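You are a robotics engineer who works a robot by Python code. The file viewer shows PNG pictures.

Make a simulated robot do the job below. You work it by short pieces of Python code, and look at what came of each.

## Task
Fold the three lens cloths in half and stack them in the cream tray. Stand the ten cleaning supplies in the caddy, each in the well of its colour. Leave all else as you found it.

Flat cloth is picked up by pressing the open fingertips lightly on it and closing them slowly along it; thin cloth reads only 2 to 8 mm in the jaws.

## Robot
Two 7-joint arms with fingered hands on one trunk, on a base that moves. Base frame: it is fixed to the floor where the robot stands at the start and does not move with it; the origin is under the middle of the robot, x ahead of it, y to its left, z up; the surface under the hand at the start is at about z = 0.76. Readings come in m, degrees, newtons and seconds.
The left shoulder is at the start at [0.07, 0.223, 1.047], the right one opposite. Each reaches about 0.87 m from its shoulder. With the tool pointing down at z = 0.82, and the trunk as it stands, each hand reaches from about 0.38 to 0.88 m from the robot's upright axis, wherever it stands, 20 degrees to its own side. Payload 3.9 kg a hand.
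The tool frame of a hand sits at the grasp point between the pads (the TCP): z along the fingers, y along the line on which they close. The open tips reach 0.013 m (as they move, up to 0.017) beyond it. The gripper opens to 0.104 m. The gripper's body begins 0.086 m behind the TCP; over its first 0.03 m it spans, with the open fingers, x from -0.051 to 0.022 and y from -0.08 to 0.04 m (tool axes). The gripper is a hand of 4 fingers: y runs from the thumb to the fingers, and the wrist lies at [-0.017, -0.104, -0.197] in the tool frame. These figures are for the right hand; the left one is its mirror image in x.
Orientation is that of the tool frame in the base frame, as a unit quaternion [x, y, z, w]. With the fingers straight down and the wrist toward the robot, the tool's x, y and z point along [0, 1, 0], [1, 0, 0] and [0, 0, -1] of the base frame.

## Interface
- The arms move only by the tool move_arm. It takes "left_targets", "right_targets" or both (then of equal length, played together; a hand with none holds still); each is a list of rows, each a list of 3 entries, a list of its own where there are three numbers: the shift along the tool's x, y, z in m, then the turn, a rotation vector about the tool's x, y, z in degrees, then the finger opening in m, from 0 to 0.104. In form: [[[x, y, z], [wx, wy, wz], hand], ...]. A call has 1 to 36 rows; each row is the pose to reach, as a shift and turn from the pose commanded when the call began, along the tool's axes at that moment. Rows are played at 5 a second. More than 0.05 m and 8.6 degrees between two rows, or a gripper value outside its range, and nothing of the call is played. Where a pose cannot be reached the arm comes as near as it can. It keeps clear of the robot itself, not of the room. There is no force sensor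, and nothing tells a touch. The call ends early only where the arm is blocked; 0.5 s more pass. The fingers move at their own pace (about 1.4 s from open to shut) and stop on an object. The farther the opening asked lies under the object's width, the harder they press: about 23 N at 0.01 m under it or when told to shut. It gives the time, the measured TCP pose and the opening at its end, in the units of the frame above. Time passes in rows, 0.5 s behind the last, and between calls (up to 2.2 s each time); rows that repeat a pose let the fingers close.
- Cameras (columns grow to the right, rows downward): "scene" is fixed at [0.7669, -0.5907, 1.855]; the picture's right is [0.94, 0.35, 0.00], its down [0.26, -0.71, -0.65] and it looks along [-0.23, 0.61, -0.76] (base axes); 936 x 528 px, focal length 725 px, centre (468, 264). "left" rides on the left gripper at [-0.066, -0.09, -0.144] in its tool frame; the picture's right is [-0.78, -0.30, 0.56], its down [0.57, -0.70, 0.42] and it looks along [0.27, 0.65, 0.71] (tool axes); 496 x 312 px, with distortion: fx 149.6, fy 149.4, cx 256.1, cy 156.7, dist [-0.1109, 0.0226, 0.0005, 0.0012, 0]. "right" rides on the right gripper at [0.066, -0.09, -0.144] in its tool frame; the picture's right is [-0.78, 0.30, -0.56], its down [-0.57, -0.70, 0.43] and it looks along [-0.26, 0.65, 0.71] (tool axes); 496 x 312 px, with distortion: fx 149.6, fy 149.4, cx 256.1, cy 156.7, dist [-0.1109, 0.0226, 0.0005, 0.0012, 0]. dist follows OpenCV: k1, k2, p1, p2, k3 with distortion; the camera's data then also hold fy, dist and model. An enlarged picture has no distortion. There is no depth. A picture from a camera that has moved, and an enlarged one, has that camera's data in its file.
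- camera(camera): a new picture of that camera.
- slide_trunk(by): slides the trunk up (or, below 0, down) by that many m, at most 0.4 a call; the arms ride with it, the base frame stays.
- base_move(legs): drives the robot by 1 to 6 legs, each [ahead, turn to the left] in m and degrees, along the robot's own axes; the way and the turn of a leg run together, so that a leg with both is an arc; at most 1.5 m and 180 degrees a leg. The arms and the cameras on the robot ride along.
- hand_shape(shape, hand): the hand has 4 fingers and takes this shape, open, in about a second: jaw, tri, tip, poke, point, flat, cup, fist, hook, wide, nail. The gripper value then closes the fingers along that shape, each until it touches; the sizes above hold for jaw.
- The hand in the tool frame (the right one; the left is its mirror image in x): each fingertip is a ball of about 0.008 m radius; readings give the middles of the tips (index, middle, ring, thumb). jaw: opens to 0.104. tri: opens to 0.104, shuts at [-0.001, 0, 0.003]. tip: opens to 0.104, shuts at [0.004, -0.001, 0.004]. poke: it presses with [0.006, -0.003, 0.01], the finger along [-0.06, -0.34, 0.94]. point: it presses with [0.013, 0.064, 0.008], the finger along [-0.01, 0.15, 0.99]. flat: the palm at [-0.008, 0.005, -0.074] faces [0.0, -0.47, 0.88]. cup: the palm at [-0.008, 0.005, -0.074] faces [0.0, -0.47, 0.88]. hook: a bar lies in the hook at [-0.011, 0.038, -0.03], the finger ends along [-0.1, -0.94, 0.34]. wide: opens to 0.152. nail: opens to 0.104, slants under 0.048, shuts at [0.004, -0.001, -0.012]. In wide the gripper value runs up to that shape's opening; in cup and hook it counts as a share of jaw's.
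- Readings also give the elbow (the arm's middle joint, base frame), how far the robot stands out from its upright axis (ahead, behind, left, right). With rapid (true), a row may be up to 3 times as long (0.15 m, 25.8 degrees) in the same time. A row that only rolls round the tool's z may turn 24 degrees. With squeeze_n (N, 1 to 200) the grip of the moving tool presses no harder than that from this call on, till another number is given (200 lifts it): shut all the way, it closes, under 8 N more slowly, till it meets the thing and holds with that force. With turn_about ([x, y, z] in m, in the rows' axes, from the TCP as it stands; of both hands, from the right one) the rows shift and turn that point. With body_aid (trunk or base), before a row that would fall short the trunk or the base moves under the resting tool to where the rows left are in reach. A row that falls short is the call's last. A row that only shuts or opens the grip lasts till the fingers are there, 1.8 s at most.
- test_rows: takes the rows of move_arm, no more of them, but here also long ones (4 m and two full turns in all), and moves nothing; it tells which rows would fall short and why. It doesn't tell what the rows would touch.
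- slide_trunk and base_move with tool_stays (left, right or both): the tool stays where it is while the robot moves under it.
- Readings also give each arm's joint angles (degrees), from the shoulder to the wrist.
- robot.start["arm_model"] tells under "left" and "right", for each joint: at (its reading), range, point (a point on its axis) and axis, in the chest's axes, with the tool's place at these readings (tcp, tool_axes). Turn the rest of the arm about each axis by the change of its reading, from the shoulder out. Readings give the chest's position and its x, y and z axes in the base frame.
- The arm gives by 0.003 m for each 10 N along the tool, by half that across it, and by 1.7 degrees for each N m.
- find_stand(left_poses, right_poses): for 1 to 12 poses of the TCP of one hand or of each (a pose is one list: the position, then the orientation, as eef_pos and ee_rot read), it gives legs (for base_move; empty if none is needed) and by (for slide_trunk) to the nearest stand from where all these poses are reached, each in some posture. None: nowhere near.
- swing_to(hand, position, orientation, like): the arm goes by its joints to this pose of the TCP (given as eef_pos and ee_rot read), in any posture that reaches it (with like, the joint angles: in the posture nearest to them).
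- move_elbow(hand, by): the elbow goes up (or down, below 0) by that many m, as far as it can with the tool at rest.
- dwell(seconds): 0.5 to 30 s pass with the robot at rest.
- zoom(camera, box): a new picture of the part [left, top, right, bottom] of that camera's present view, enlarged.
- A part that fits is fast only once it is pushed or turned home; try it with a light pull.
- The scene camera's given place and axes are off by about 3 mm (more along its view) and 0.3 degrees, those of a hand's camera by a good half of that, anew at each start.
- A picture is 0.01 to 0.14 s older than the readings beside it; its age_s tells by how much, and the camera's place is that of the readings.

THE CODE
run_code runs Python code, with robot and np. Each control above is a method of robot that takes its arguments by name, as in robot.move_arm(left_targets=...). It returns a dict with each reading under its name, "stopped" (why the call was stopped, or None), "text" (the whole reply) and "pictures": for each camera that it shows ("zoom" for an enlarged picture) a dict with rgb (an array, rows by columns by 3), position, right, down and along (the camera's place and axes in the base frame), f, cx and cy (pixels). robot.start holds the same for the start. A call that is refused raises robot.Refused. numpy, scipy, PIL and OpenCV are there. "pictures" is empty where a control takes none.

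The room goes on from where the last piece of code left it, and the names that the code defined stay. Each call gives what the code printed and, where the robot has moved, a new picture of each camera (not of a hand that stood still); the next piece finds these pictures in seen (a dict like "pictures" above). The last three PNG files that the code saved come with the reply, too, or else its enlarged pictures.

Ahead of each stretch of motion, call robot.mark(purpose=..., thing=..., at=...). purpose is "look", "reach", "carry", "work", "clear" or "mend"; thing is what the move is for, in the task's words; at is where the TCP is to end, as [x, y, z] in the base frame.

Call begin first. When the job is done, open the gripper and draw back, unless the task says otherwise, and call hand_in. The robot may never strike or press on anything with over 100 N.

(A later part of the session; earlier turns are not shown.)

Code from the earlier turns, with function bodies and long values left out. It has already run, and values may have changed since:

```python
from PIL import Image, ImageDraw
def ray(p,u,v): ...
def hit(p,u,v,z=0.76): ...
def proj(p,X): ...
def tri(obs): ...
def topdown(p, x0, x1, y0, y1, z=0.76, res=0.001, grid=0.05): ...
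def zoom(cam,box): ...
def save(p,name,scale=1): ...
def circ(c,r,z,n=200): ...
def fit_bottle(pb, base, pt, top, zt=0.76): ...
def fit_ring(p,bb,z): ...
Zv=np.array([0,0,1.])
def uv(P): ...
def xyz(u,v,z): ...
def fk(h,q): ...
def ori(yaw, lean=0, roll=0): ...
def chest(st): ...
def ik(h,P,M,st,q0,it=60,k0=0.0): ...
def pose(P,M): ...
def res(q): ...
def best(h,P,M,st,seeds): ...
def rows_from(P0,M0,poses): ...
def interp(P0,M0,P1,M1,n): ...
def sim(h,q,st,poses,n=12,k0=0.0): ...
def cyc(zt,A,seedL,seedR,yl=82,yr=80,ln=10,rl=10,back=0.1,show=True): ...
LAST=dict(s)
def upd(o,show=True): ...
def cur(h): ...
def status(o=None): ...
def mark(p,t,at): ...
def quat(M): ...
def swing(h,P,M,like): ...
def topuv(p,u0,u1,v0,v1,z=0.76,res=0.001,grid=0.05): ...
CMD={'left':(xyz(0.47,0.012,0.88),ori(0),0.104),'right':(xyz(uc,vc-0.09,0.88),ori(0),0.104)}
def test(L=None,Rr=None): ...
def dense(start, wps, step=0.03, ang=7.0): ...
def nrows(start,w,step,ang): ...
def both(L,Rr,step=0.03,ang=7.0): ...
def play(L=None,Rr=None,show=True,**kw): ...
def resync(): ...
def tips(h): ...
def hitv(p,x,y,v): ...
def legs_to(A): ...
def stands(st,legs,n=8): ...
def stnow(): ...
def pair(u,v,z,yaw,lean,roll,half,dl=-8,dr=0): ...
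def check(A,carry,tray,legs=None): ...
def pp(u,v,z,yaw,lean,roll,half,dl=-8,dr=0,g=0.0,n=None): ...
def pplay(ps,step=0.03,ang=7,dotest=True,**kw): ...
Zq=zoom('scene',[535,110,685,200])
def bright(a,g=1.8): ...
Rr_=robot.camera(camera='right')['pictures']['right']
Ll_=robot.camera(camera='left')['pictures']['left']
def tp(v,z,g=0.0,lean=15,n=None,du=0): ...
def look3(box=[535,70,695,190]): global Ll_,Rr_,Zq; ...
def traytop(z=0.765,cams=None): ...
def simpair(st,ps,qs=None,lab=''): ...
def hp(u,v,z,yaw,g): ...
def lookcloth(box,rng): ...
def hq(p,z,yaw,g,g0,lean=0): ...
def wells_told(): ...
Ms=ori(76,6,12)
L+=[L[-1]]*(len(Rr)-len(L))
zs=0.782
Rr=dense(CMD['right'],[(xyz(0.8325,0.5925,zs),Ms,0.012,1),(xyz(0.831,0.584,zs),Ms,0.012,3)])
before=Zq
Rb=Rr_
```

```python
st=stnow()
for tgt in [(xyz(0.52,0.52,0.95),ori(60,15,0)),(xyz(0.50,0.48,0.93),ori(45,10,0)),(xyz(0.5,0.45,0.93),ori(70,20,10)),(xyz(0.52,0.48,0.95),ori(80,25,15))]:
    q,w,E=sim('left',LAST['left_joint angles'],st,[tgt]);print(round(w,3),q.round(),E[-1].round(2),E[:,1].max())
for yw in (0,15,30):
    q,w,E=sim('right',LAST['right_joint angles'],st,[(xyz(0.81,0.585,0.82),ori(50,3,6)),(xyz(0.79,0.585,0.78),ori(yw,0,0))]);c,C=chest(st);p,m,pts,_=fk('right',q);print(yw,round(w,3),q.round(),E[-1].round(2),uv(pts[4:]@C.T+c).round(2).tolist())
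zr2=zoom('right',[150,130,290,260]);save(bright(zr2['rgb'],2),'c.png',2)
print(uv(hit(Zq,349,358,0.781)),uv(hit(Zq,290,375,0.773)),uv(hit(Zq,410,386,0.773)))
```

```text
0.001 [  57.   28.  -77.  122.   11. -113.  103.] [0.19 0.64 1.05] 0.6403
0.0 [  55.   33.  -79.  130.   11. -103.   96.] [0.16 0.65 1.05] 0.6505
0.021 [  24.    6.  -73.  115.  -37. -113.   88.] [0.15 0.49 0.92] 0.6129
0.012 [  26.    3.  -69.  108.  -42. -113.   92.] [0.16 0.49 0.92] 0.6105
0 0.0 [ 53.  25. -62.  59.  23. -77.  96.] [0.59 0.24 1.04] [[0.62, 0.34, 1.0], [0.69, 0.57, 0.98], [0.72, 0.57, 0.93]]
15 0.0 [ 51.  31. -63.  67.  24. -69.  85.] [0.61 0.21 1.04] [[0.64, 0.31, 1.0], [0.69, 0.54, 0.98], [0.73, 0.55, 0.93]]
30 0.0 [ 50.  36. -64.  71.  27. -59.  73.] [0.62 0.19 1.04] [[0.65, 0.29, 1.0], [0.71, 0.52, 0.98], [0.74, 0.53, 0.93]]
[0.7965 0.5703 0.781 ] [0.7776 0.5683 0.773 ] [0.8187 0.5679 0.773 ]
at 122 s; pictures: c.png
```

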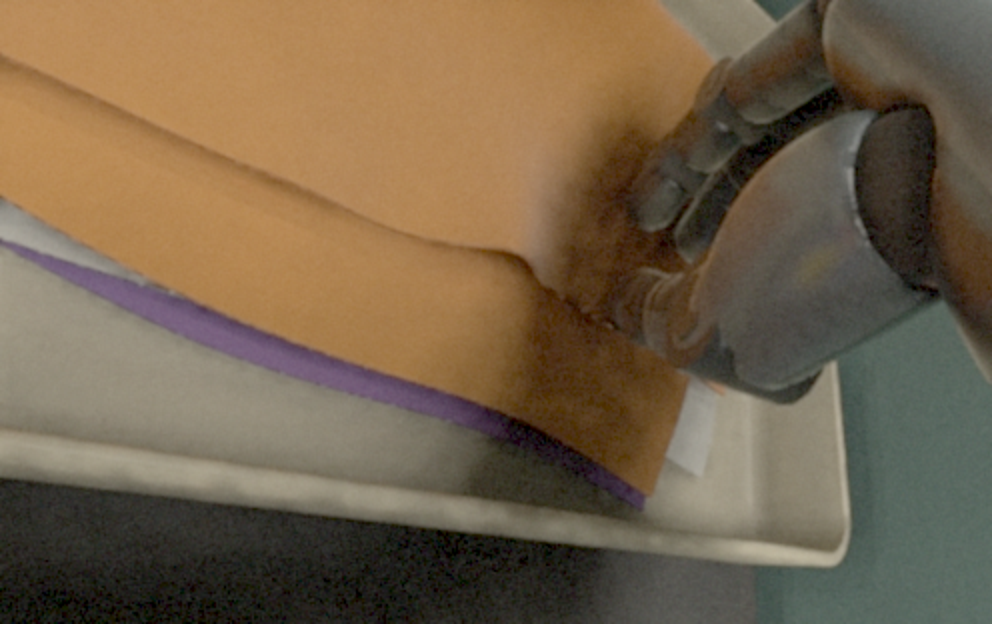

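```python
def swivel(h,q,st,dz):
    c,C=chest(st);p,m,pts,axs=fk(h,q);P,M=C@p+c,C@m;z0=pts[3][2];q=np.array(q,float)
    for _ in range(200):
        p,m,pts,axs=fk(h,q)
        if (pts[3][2]-z0)*np.sign(dz)>=abs(dz):break
        J=np.vstack([np.cross(axs,p-pts).T,axs.T]);n=np.linalg.svd(J)[2][-1]
        de=(np.cross(axs[:3],pts[3]-pts[:3]).T@n[:3])[2];q=q+np.degrees(n)*0.015*np.sign(de*dz);q,e,_=ik(h,P,M,st,q)
    return q
for dz in (-0.001,-0.04,-0.08):
  q0=swivel('left',LAST['left_joint angles'],st,dz);print(dz,q0.round())
  for tgt in [(xyz(0.52,0.52,0.90),ori(60,15,0)),(xyz(0.52,0.50,0.90),ori(45,20,5)),(xyz(0.53,0.47,0.92),ori(50,25,10))]:
    q,w,E=sim('left',q0,st,[tgt]);c,C=chest(st);p,m,pts,_=fk('left',q);print('  ',round(w,3),q.round(),E[-1].round(2),E[:,1].max(),'wrist',uv(C@pts[5]+c).round(2),'cam',uv(tgt[0]+tgt[1]@np.array([-0.066,-0.09,-0.144])).round(2))
```

```text
-0.001 [ 58.  18. -75.  87.   7. -93. 115.]
   0.0 [  53.   28.  -81.  118.    5. -108.  105.] [0.18 0.63 1.03] 0.6331 wrist [0.43 0.4  1.06] cam [0.52 0.38 1.02]
   0.0 [ 53.  37. -87. 126.  -5. -92. 103.] [0.14 0.66 1.05] 0.6567 wrist [0.38 0.41 1.05] cam [0.46 0.37 1.01]
   0.0 [ 54.  31. -90. 124. -11. -98. 109.] [0.17 0.64 1.04] 0.6412 wrist [0.38 0.37 1.05] cam [0.47 0.33 1.02]
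-0.04 [ 49.  13. -65.  85.  -4. -93. 105.]
   0.0 [  41.   22.  -73.  116.   -7. -108.   93.] [0.16 0.6  0.98] 0.5966 wrist [0.43 0.4  1.06] cam [0.52 0.38 1.02]
   0.0 [ 40.  32. -78. 124. -13. -91.  91.] [0.11 0.62 0.99] 0.6229 wrist [0.38 0.41 1.05] cam [0.46 0.37 1.01]
   0.0 [ 41.  27. -81. 122. -20. -96.  97.] [0.14 0.61 0.98] 0.6084 wrist [0.38 0.37 1.05] cam [0.47 0.33 1.02]
-0.08 [ 38.   3. -52.  81. -20. -90.  93.]
   0.0 [  27.   12.  -63.  112.  -24. -104.   77.] [0.14 0.53 0.93] 0.5264 wrist [0.43 0.4  1.06] cam [0.52 0.38 1.02]
   0.0 [ 23.  22. -66. 121. -24. -87.  75.] [0.09 0.55 0.93] 0.552 wrist [0.38 0.41 1.05] cam [0.46 0.37 1.01]
   0.0 [ 24.  19. -71. 120. -32. -90.  82.] [0.11 0.54 0.93] 0.54 wrist [0.38 0.37 1.05] cam [0.47 0.33 1.02]
at 122 s; pictures: none, as the robot has not moved
```

```python
mark('mend','orange lens cloth',xyz(0.787,0.583,0.782))
o=upd(robot.move_elbow(hand='left',by=-0.07))
Mp=ori(8,0,0)
L=dense(CMD['left'],[(xyz(0.52,0.50,0.90),ori(45,20,5),0.05,7)])
Rr=dense(CMD['right'],[(xyz(0.829,0.584,0.80),Ms,0.02,2),(xyz(0.80,0.584,0.815),ori(35,2,4),0.035,7),(xyz(0.787,0.583,0.80),Mp,0.035,5)])
L+=[L[-1]]*(len(Rr)-len(L))
o=test(L,Rr)
if 'short' not in o['text']:
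    o=play(L,Rr);print(uv(tips('right')))
look3([575,90,690,175])
Image.fromarray(bright(np.hstack([np.array(topuv(p,0.60,0.93,0.5,0.72,z=0.773,res=0.0005,grid=0.02)) for p in (Zq,Rr_,Ll_)]),1.7)).save('cl.png')
```

```text
t 122.7 base [0.1628 0.1981] 45.9 chest z 1.1801
  left [0.6348 0.609  0.8808] gap 0.0296 q [ 41   6 -56  82 -16 -91  97] elbow [0.21 0.54 0.97]
  right [0.8311 0.5837 0.7832] gap 0.0137 q [ 54  46 -74  70  46 -28  24] elbow [0.65 0.16 1.08]
reach ok: every row is in reach
left fingertips at the last pose, as now bent (base frame): [[0.416, 0.616, 0.906], [0.4, 0.627, 0
t 125.8 base [0.1628 0.1981] 45.9 chest z 1.1803
  left [0.5194 0.4991 0.9007] gap 0.0499 q [ 28  26 -70 122 -21 -89  80] elbow [0.1  0.58 0.95]
  right [0.7868 0.5829 0.8011] gap 0.0331 q [ 51  30 -60  69  22 -76  90] elbow [0.61 0.21 1.04]
   left err uvz mm [-0.6 -0.9  0.7] deg [-0.1 -0.2 -0.3]
   right err uvz mm [-0.2 -0.1  1.1] deg [-0.3  0.4  0.3]
[[0.8098 0.5953 0.7973]
 [0.8128 0.5759 0.7973]
 [0.8168 0.5534 0.8018]
 [0.7608 0.579  0.7978]]
at 126 s; pictures: scene, right, left, a.png, c.png, cl.png
```

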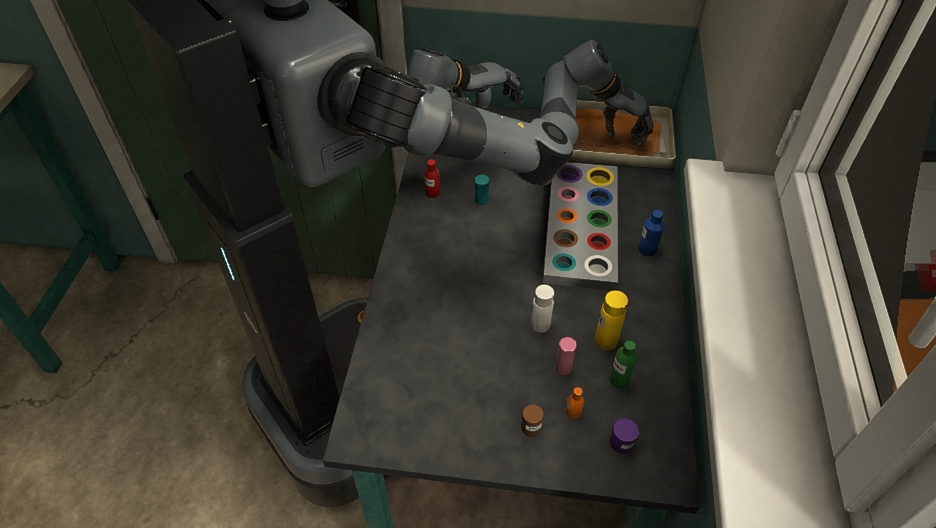

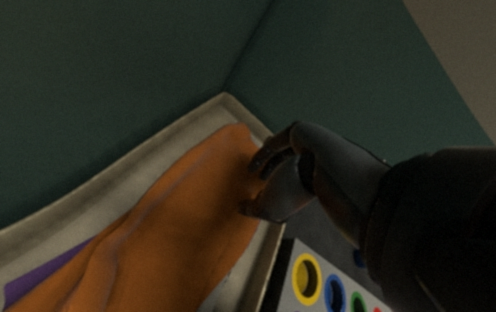

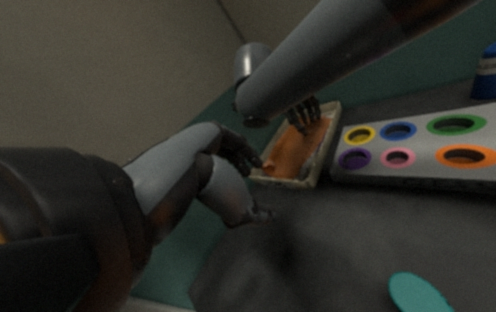

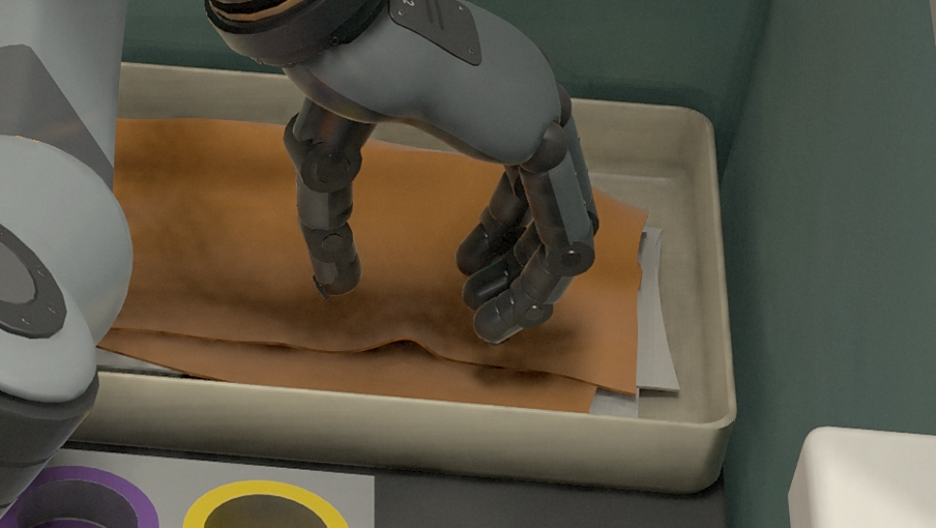

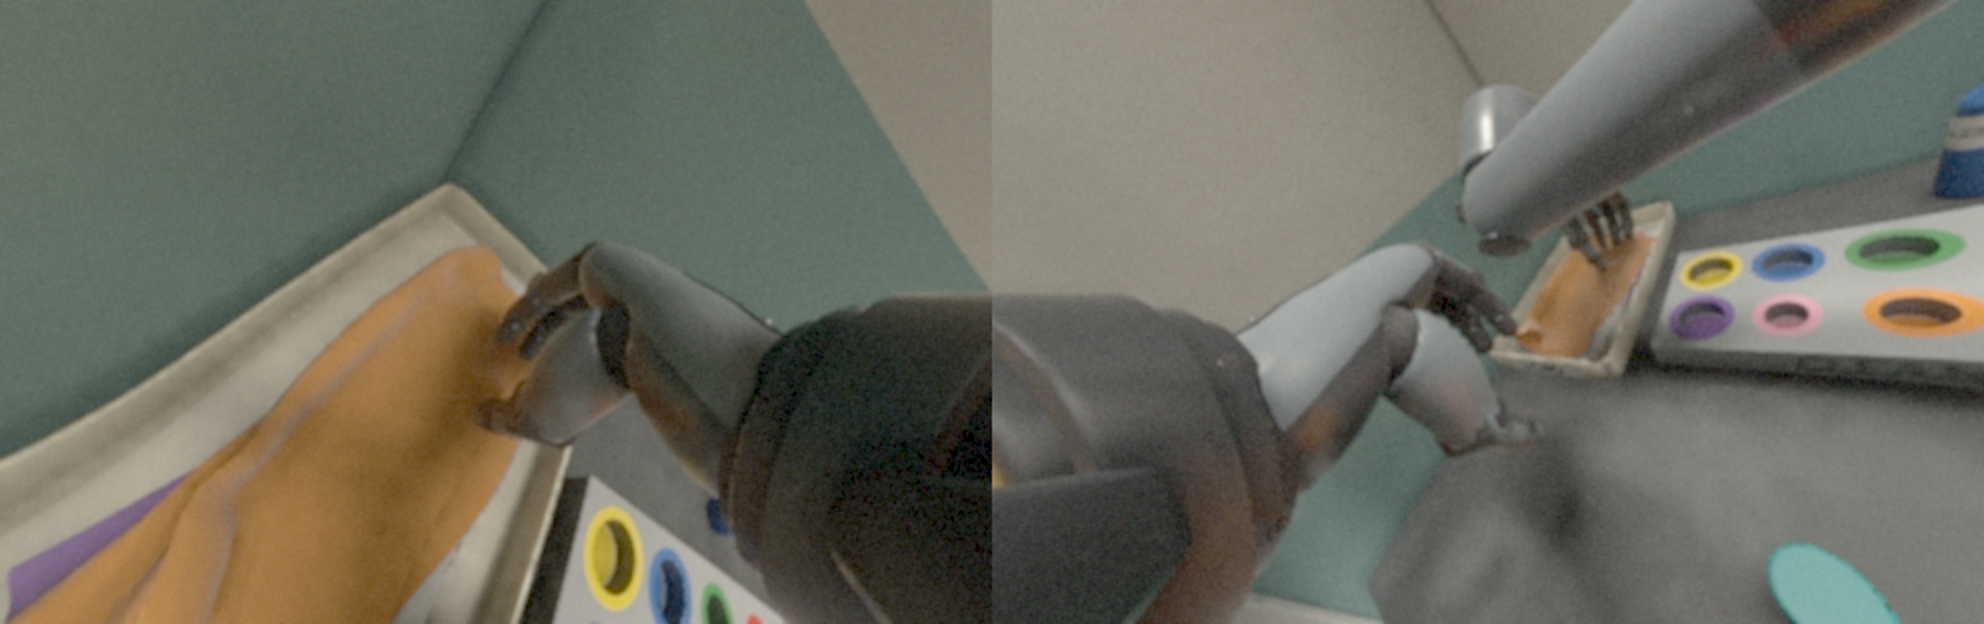

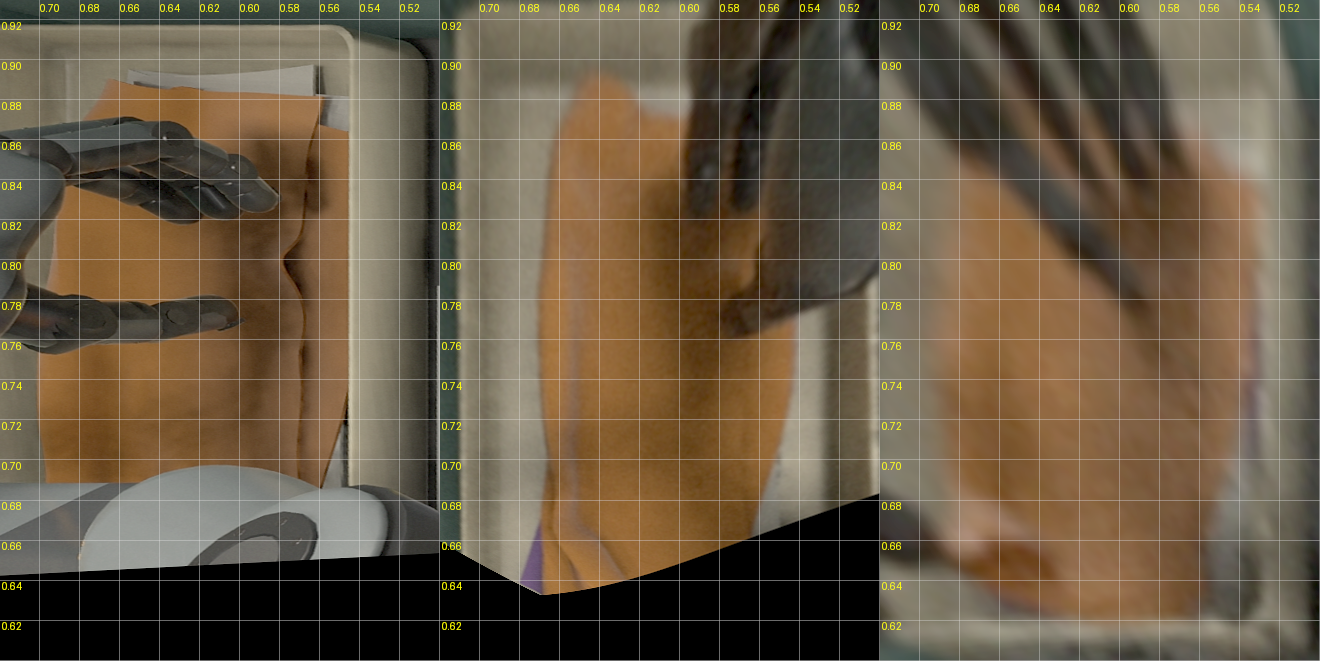

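```python
Pp=xyz(0.787,0.581,0.7805)
Rr=[(Pp+Zv*0.008,Mp,0.035),(Pp,Mp,0.035),(Pp,Mp,0.03),(Pp,Mp,0.025),(Pp,Mp,0.02),(Pp,Mp,0.015)]
o=play(None,Rr);print(uv(tips('right')))
look3([585,105,680,170])
```

```text
t 128.7 base [0.1628 0.1981] 45.9 chest z 1.1798
  left [0.5195 0.4991 0.9007] gap 0.0499 q [ 28  26 -70 122 -21 -89  80] elbow [0.1  0.58 0.95]
  right [0.7868 0.5807 0.7819] gap 0.014 q [ 51  30 -62  67  23 -74  92] elbow [0.61 0.21 1.04]
   right err uvz mm [-0.2 -0.3  1.4] deg [-0.3  0.2  0.1]
[[0.7995 0.59   0.7789]
 [0.8025 0.5718 0.7783]
 [0.8048 0.5523 0.7815]
 [0.7782 0.5804 0.7816]]
at 129 s; pictures: scene, right, a.png, c.png
```

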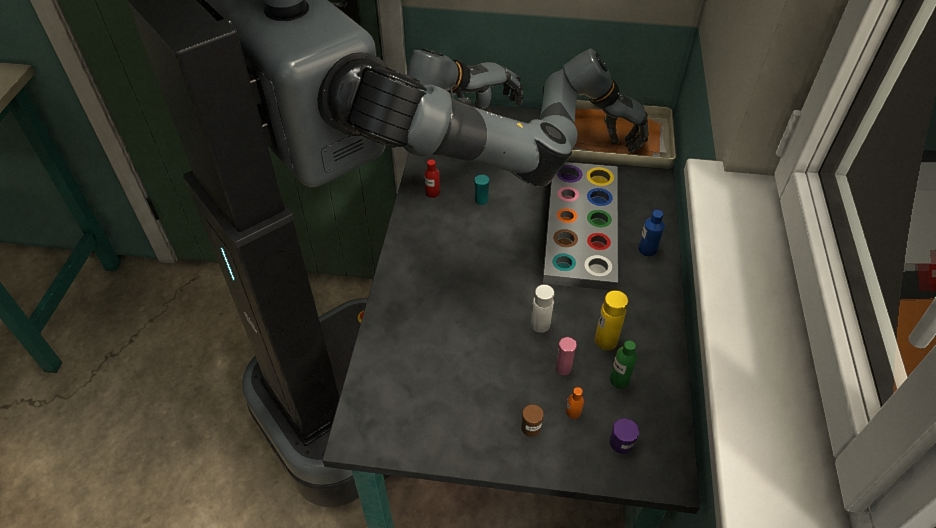

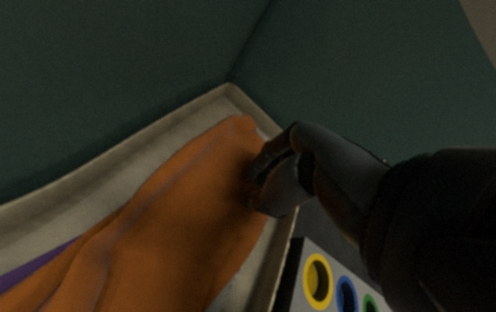

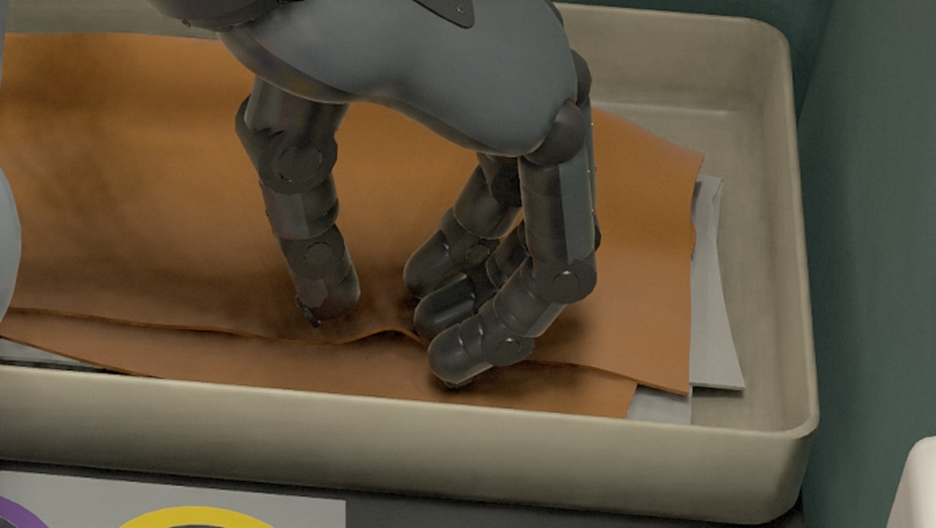

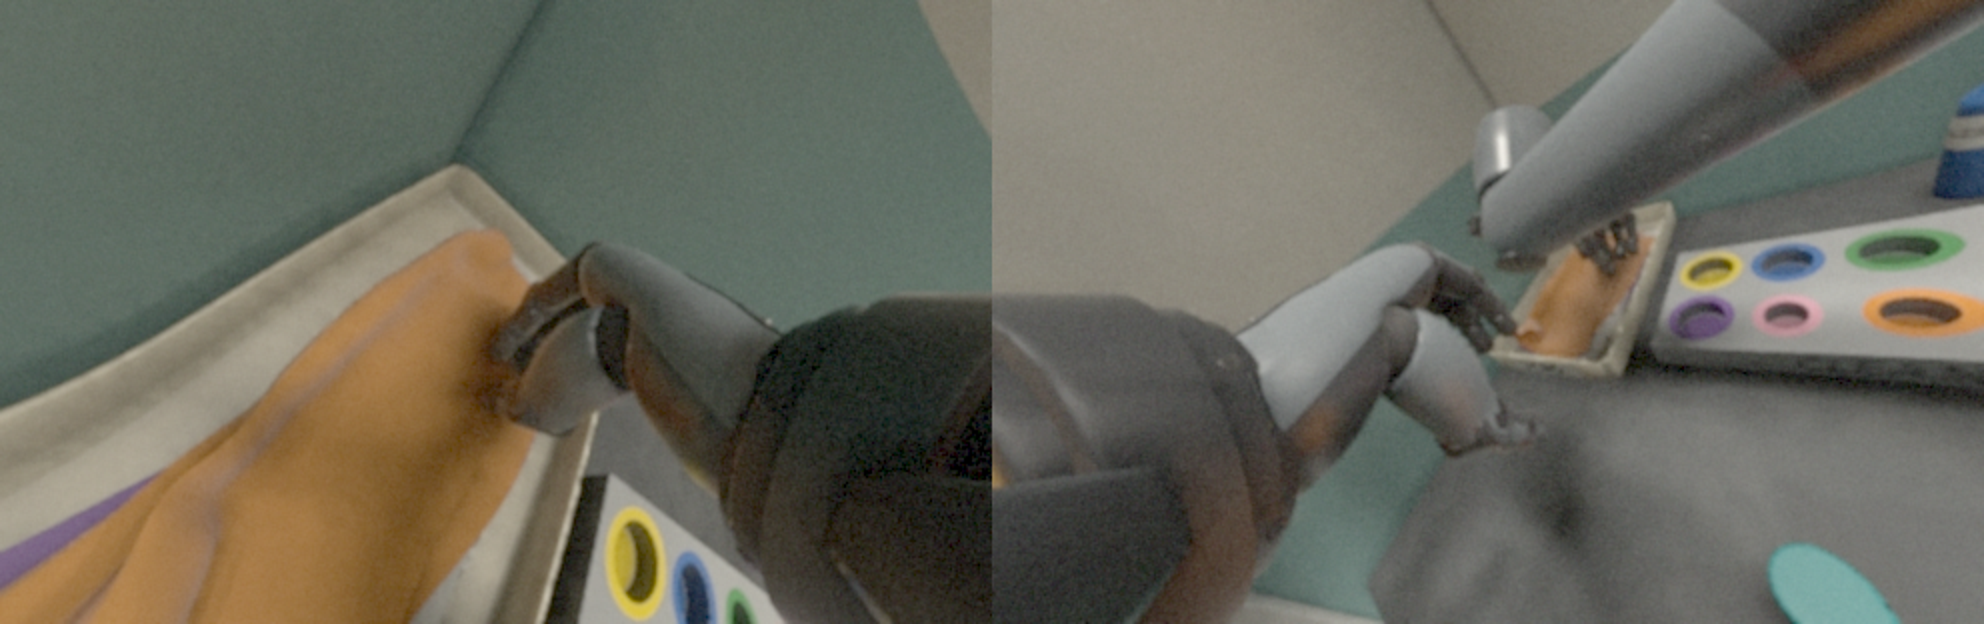

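```python
P2=Pp-Zv*0.0025
Rr=[(Pp+Zv*0.003,Mp,0.038),(Pp+Zv*0.001,Mp,0.038),(P2,Mp,0.038),(P2,Mp,0.033),(P2,Mp,0.028),(P2,Mp,0.023),(P2,Mp,0.018)]
o=play(None,Rr);print(uv(tips('right')))
look3([585,105,680,170])
```

```text
t 131.3 base [0.1628 0.1981] 45.9 chest z 1.1798
  left [0.5195 0.4991 0.9007] gap 0.0499 q [ 28  26 -70 122 -21 -89  80] elbow [0.1  0.58 0.95]
  right [0.7868 0.5807 0.7795] gap 0.016 q [ 51  30 -62  66  22 -74  92] elbow [0.61 0.21 1.03]
   right err uvz mm [-0.2 -0.3  1.5] deg [-0.3  0.2  0.1]
[[0.7992 0.5901 0.7783]
 [0.8017 0.5712 0.7776]
 [0.8048 0.5523 0.7791]
 [0.7849 0.5812 0.7809]]
at 132 s; pictures: scene, a.png, c.png
```

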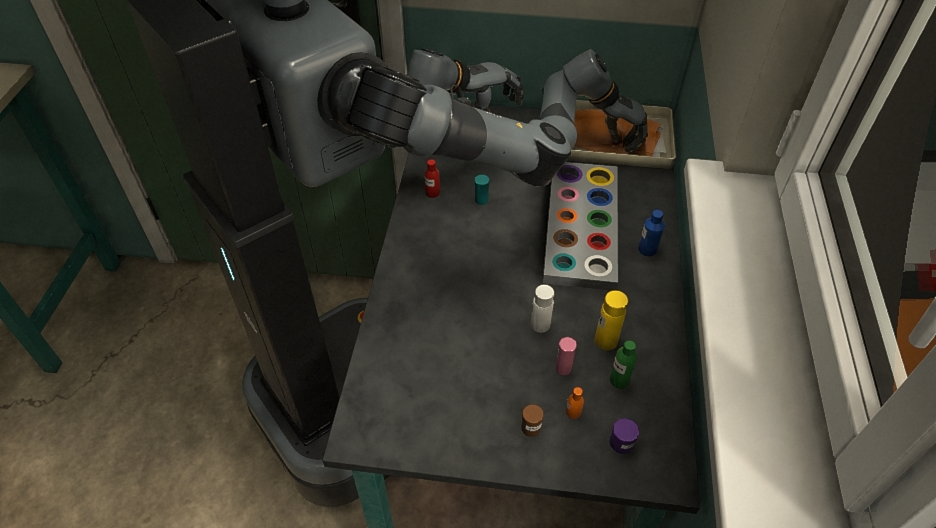

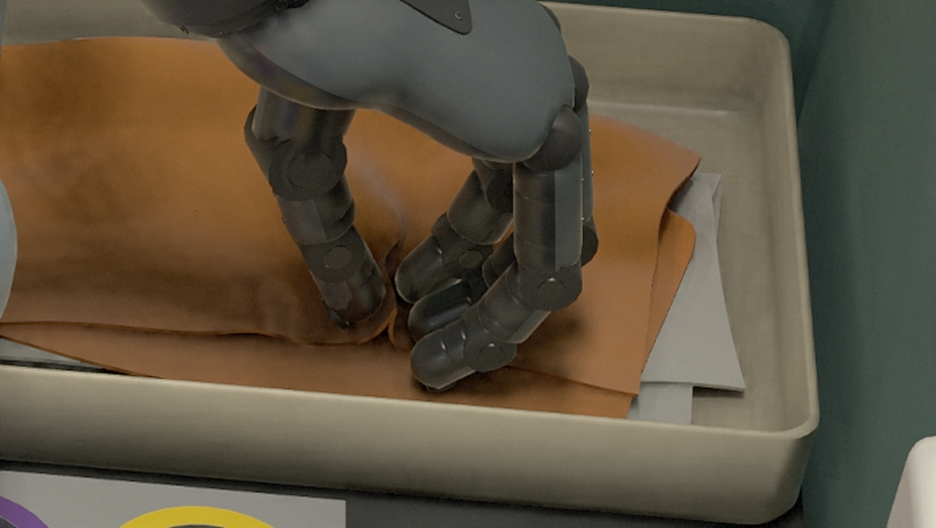

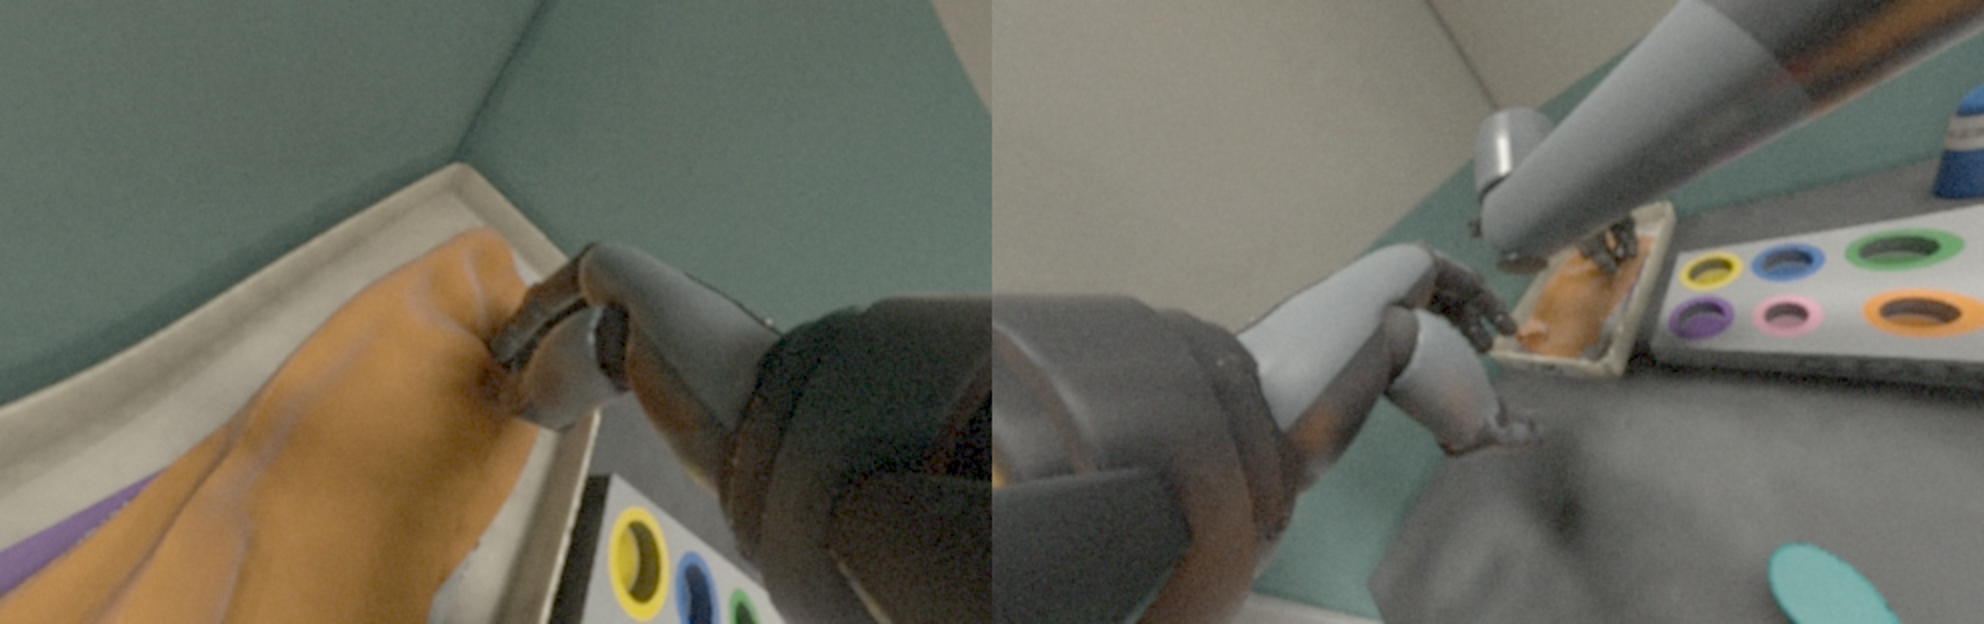

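```python
Mq=ori(8,0,5)
Rr=[(P2,Mp,0.01),(P2,Mp,0.0),(P2+Zv*0.005,Mp,0.0),(P2+xyz(0,-0.003,0.011),Mq,0.0),(P2+xyz(-0.002,-0.012,0.013),Mq,0.0),(P2+xyz(-0.004,-0.02,0.012),Mq,0.0)]
o=play(None,Rr);print(uv(tips('right')))
look3([560,95,680,175])
Image.fromarray(bright(np.hstack([np.array(topuv(p,0.60,0.93,0.5,0.72,z=0.773,res=0.0005,grid=0.02)) for p in (Zq,Rr_,Ll_)]),1.7)).save('cl.png')
```

```text
t 133.8 base [0.1628 0.1981] 45.9 chest z 1.1799
  left [0.5194 0.4993 0.9007] gap 0.0499 q [ 28  26 -70 122 -21 -89  80] elbow [0.1  0.58 0.95]
  right [0.7823 0.561  0.7919] gap 0.0043 q [ 51  31 -62  70  23 -80  89] elbow [0.61 0.21 1.04]
   right err uvz mm [-0.7  0.   1.9] deg [-0.1  0.   0.1]
[[0.7914 0.5701 0.7876]
 [0.7929 0.5508 0.7901]
 [0.7926 0.5325 0.7946]
 [0.7802 0.5602 0.7922]]
at 134 s; pictures: scene, right, a.png, c.png, cl.png
```

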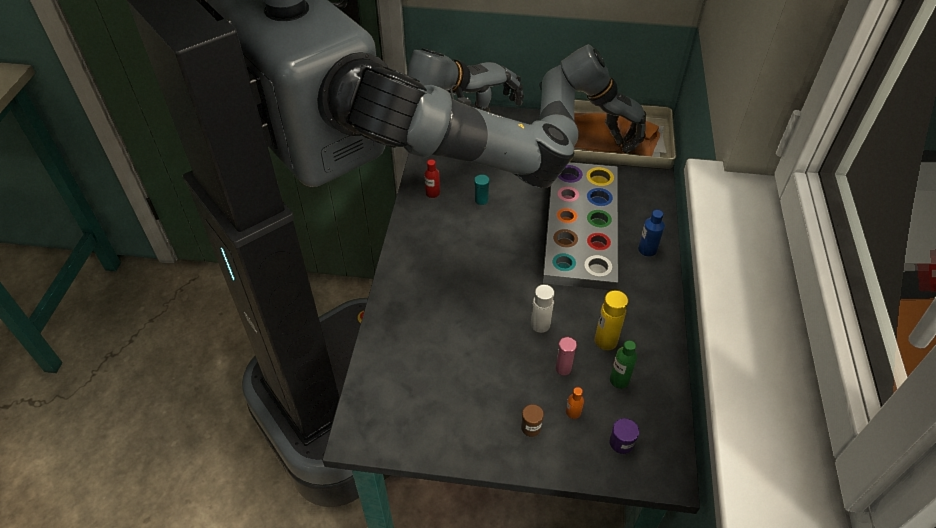

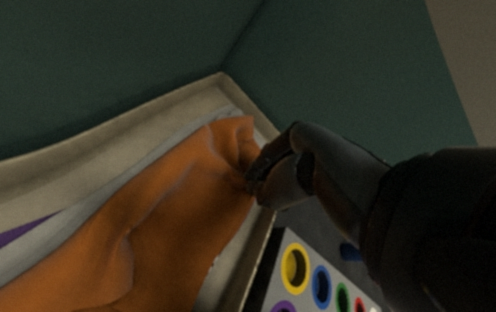

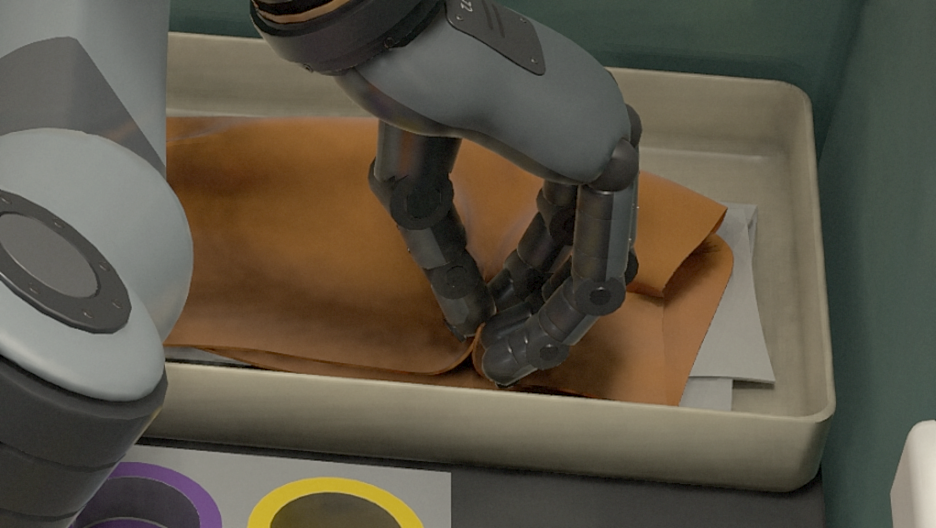

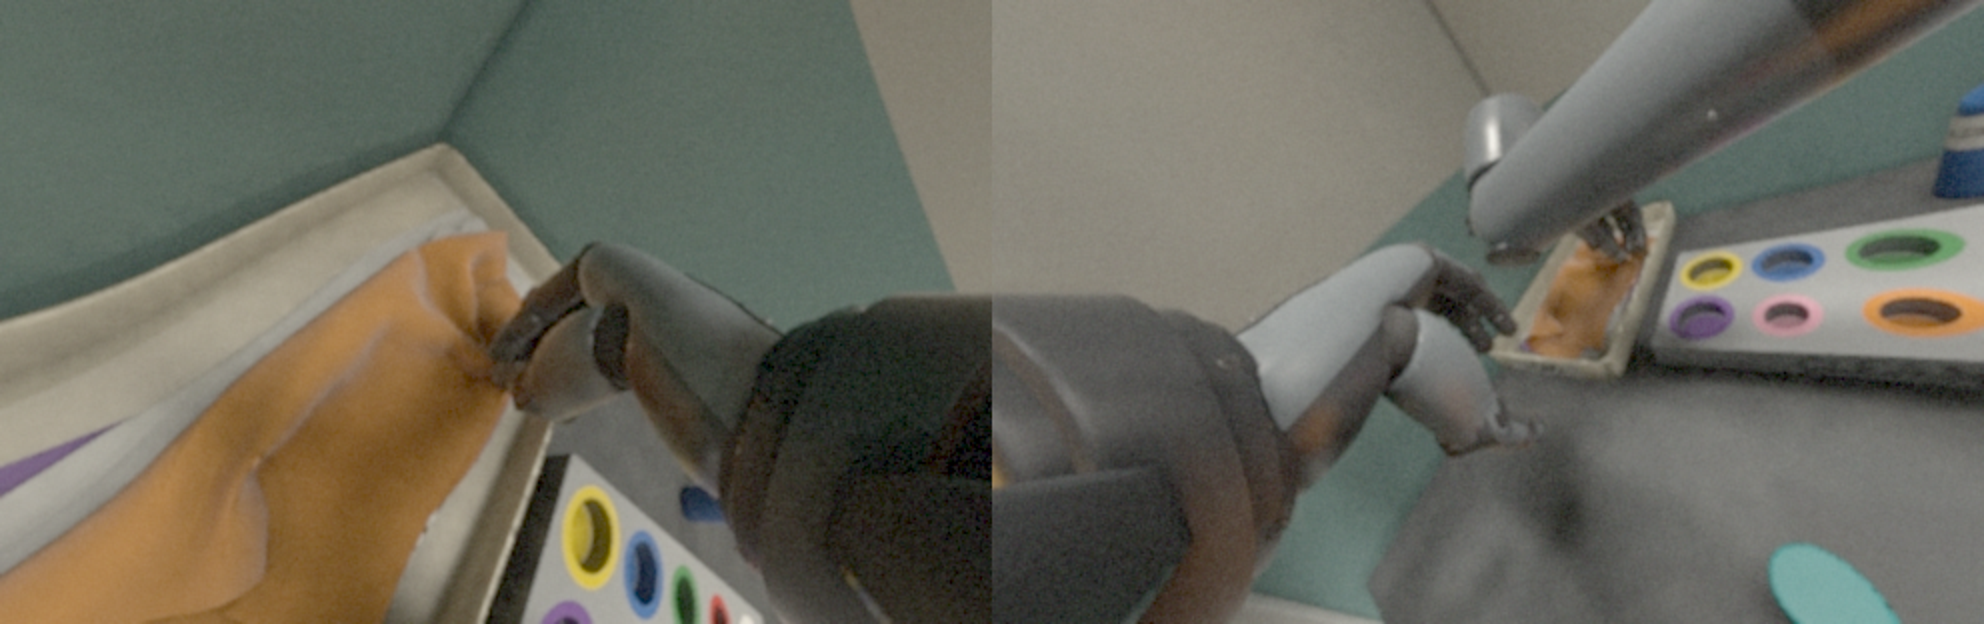

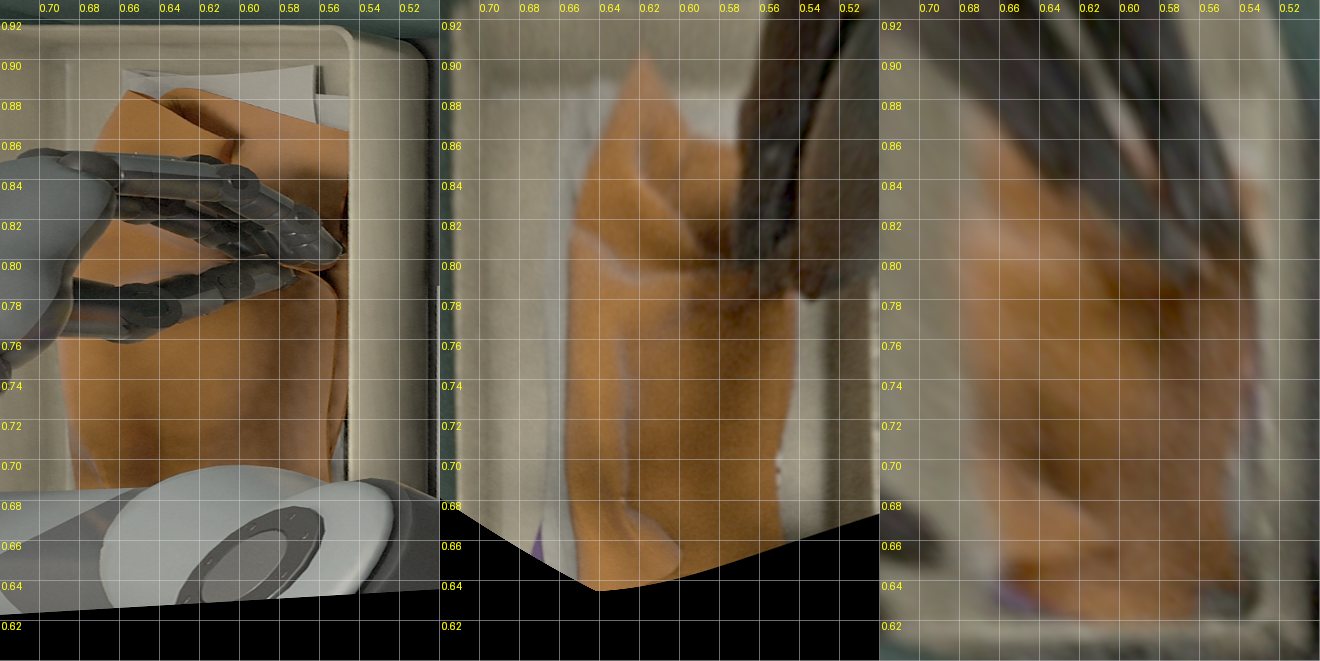

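```python
mark('clear','orange lens cloth',xyz(0.76,0.55,0.88))
P3=P2+xyz(-0.003,-0.021,0.005)
Rr=[(P3,Mq,0.0),(P3,Mq,0.028),(P3+Zv*0.012,Mq,0.028),(P3+Zv*0.035,Mq,0.028)]
Rr+=dense(Rr[-1],[(xyz(0.75,0.53,0.89),ori(15,8,3),0.04,3)])
o=play(None,Rr)
look3([535,90,690,180])
Image.fromarray(bright(np.hstack([np.array(topuv(p,0.60,0.93,0.5,0.72,z=0.773,res=0.0005,grid=0.02)) for p in (Zq,Rr_,Ll_)]),1.7)).save('cl.png')
```

```text
t 136.6 base [0.1628 0.1981] 45.9 chest z 1.1799
  left [0.5197 0.4995 0.9005] gap 0.0499 q [ 28  26 -70 122 -21 -89  80] elbow [0.1  0.58 0.95]
  right [0.7496 0.5302 0.8914] gap 0.0382 q [ 47  46 -59 101  18 -90  90] elbow [0.64 0.14 1.06]
   right err uvz mm [-0.4  0.2  1.4] deg [-0.1  0.1  0. ]
at 137 s; pictures: scene, right, a.png, c.png, cl.png
```

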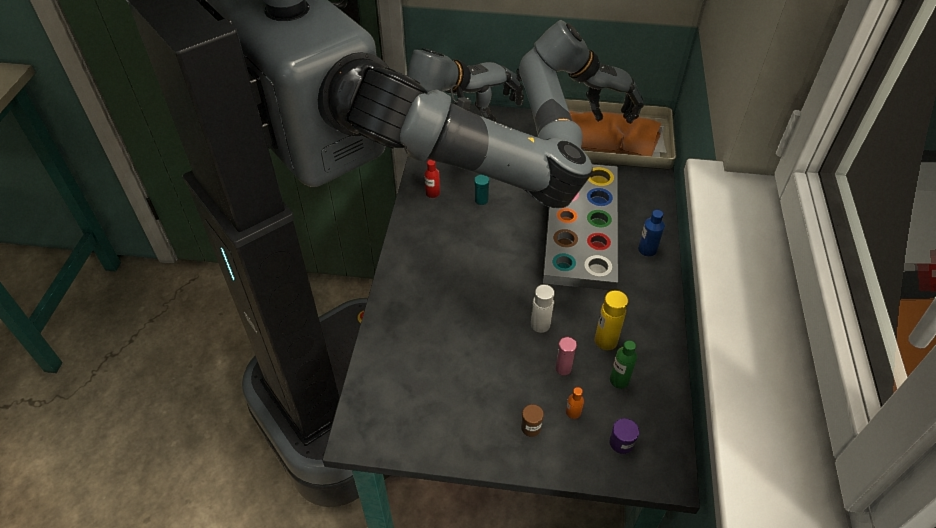

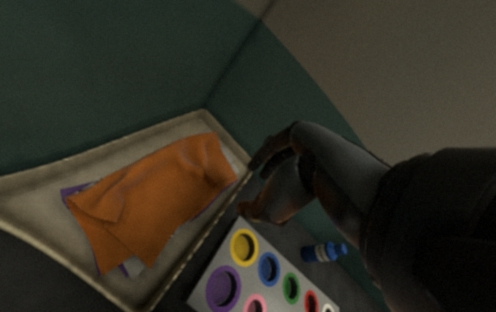

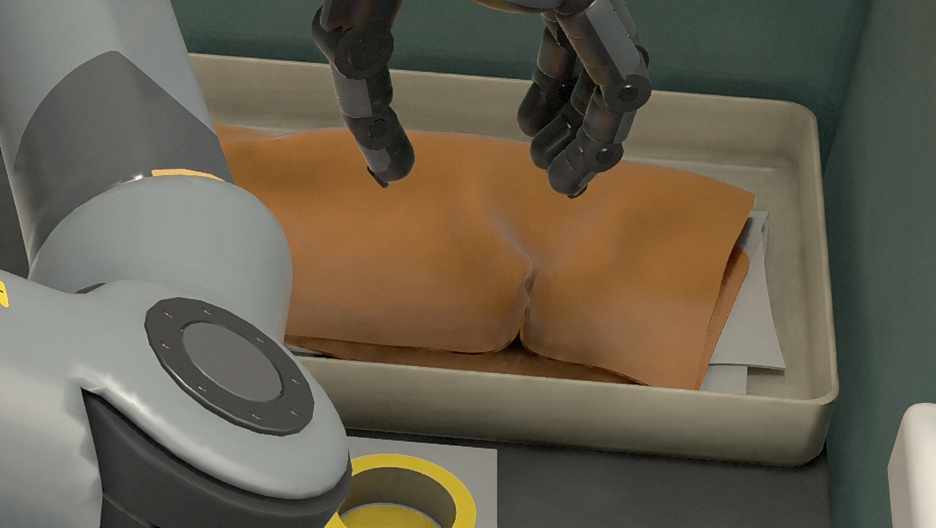

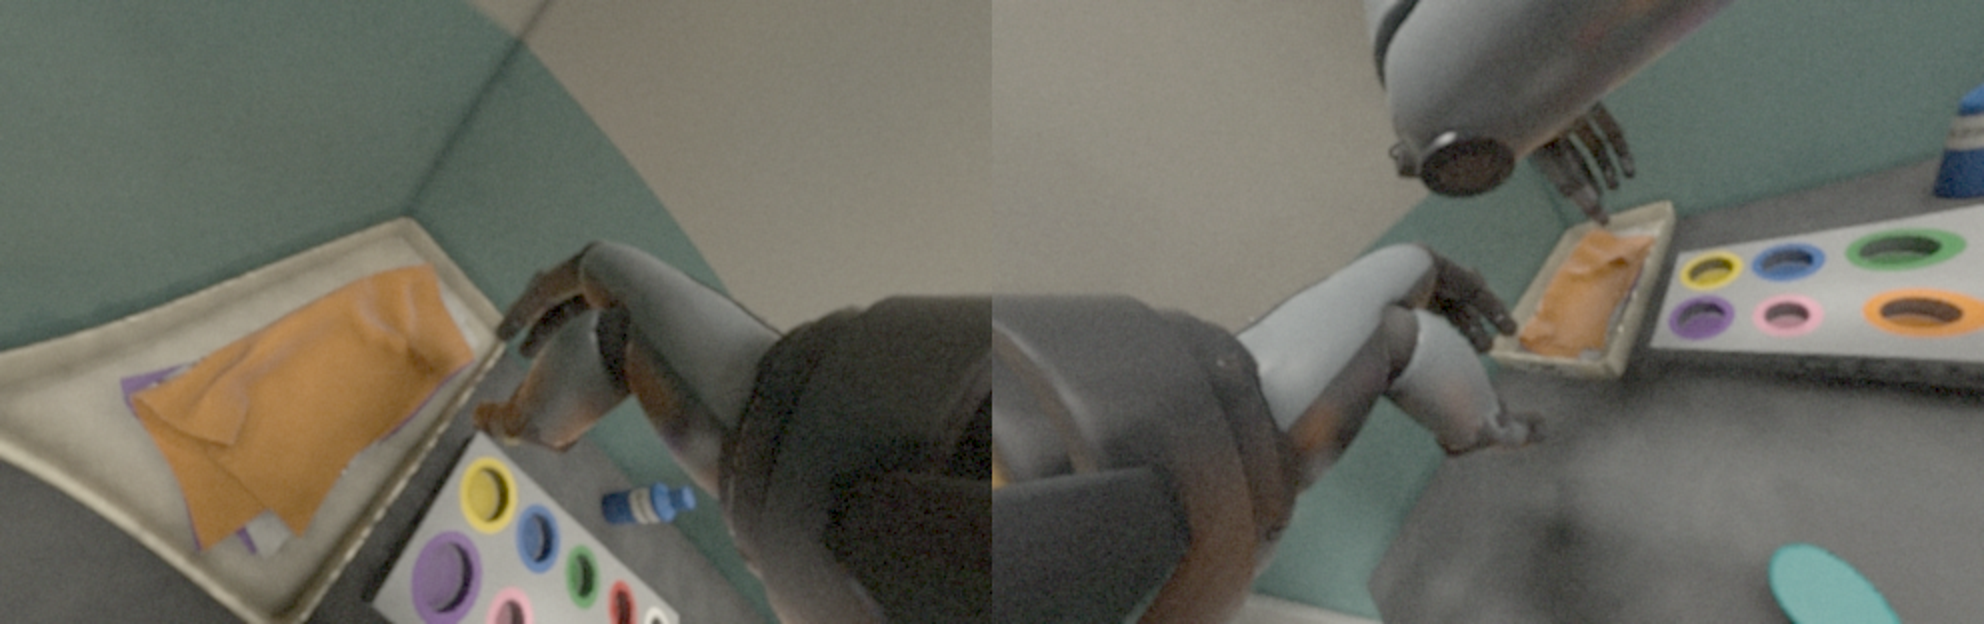

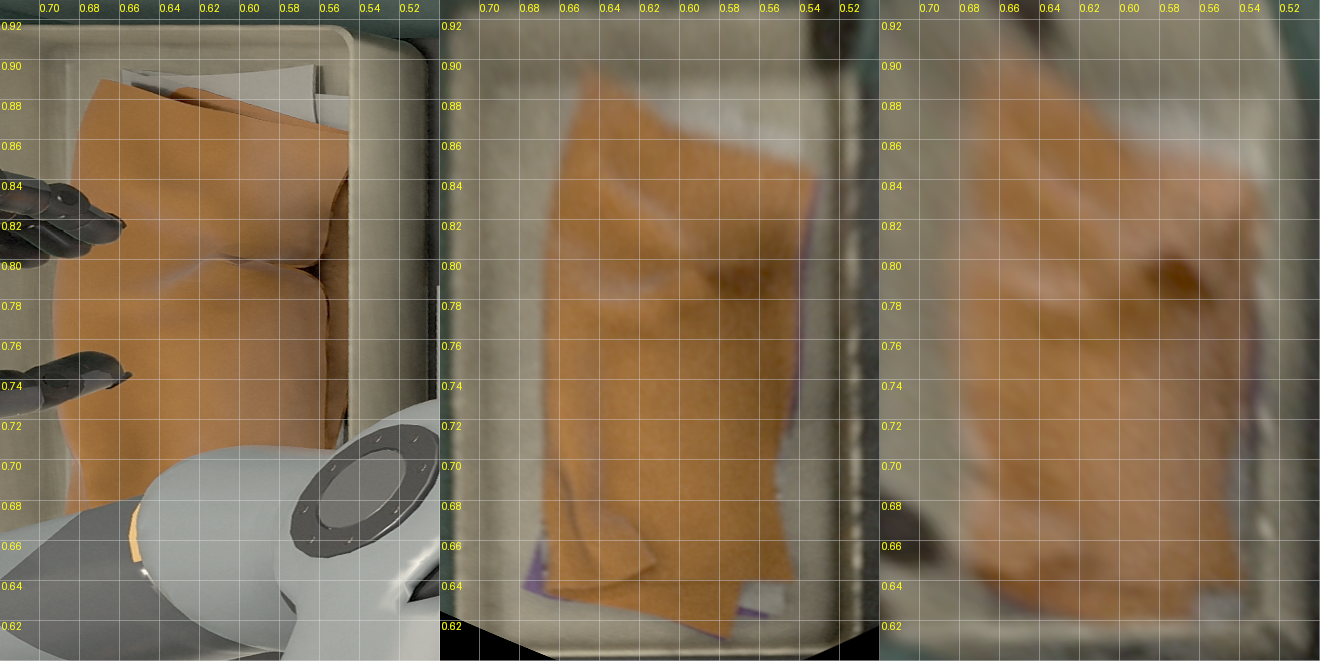

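```python
mark('mend','orange lens cloth',xyz(0.665,0.60,0.785))
Mt=ori(45,14,0);gt=0.04
th=np.array([0.0,-0.028,0.003])
def thumb_at(u,v,z): return xyz(u,v,z)-Mt@th
Rr=dense(CMD['right'],[(xyz(0.76,0.33,0.94),ori(30,8,0),0.06,7)])
L=[CMD['left']]*3+dense(CMD['left'],[(thumb_at(0.65,0.555,0.84),Mt,gt,5),(thumb_at(0.672,0.562,0.792),Mt,gt,3)])
Rr+=[Rr[-1]]*(len(L)-len(Rr))
o=test(L,Rr)
if 'short' not in o['text']:
    o=play(L,Rr);print(uv(tips('left')),LAST['left_fingertips'])
look3([535,90,690,180])
Image.fromarray(bright(np.hstack([np.array(topuv(p,0.59,0.93,0.5,0.72,z=0.773,res=0.0005,grid=0.02)) for p in (Zq,Rr_,Ll_)]),1.7)).save('cl.png')
```

```text
reach ok: every row is in reach
left fingertips at the last pose, as now bent (base frame): [[0.571, 0.741, 0.807], [0.553, 0.752,
t 139.3 base [0.1628 0.1981] 45.9 chest z 1.1797
  left [0.6907 0.5793 0.8027] gap 0.0402 q [ 47   5 -65  68  -6 -66  80] elbow [0.23 0.55 0.99]
  right [0.7591 0.3293 0.9413] gap 0.0581 q [ 10 102 -34 136  29 -53  91] elbow [ 0.6  -0.08  1.23]
   left err uvz mm [ 0.  -1.4  1. ] deg [ 0.1 -0.2 -0.1]
   right err uvz mm [-0.9 -0.7  1.3] deg [ 0.2  0.  -0.1]
[[0.7166 0.5936 0.805 ]
 [0.7025 0.6068 0.8062]
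 [0.6872 0.621  0.8095]
 [0.673  0.5606 0.7925]] [[-0.0082, 0.0281, 0.0046], [0.0111, 0.0278, 0.0032], [0.032, 0.0279, -0.0002], [-0.0006, -0.0274, 0.0037]]
at 139 s; pictures: scene, right, left, a.png, c.png, cl.png
```

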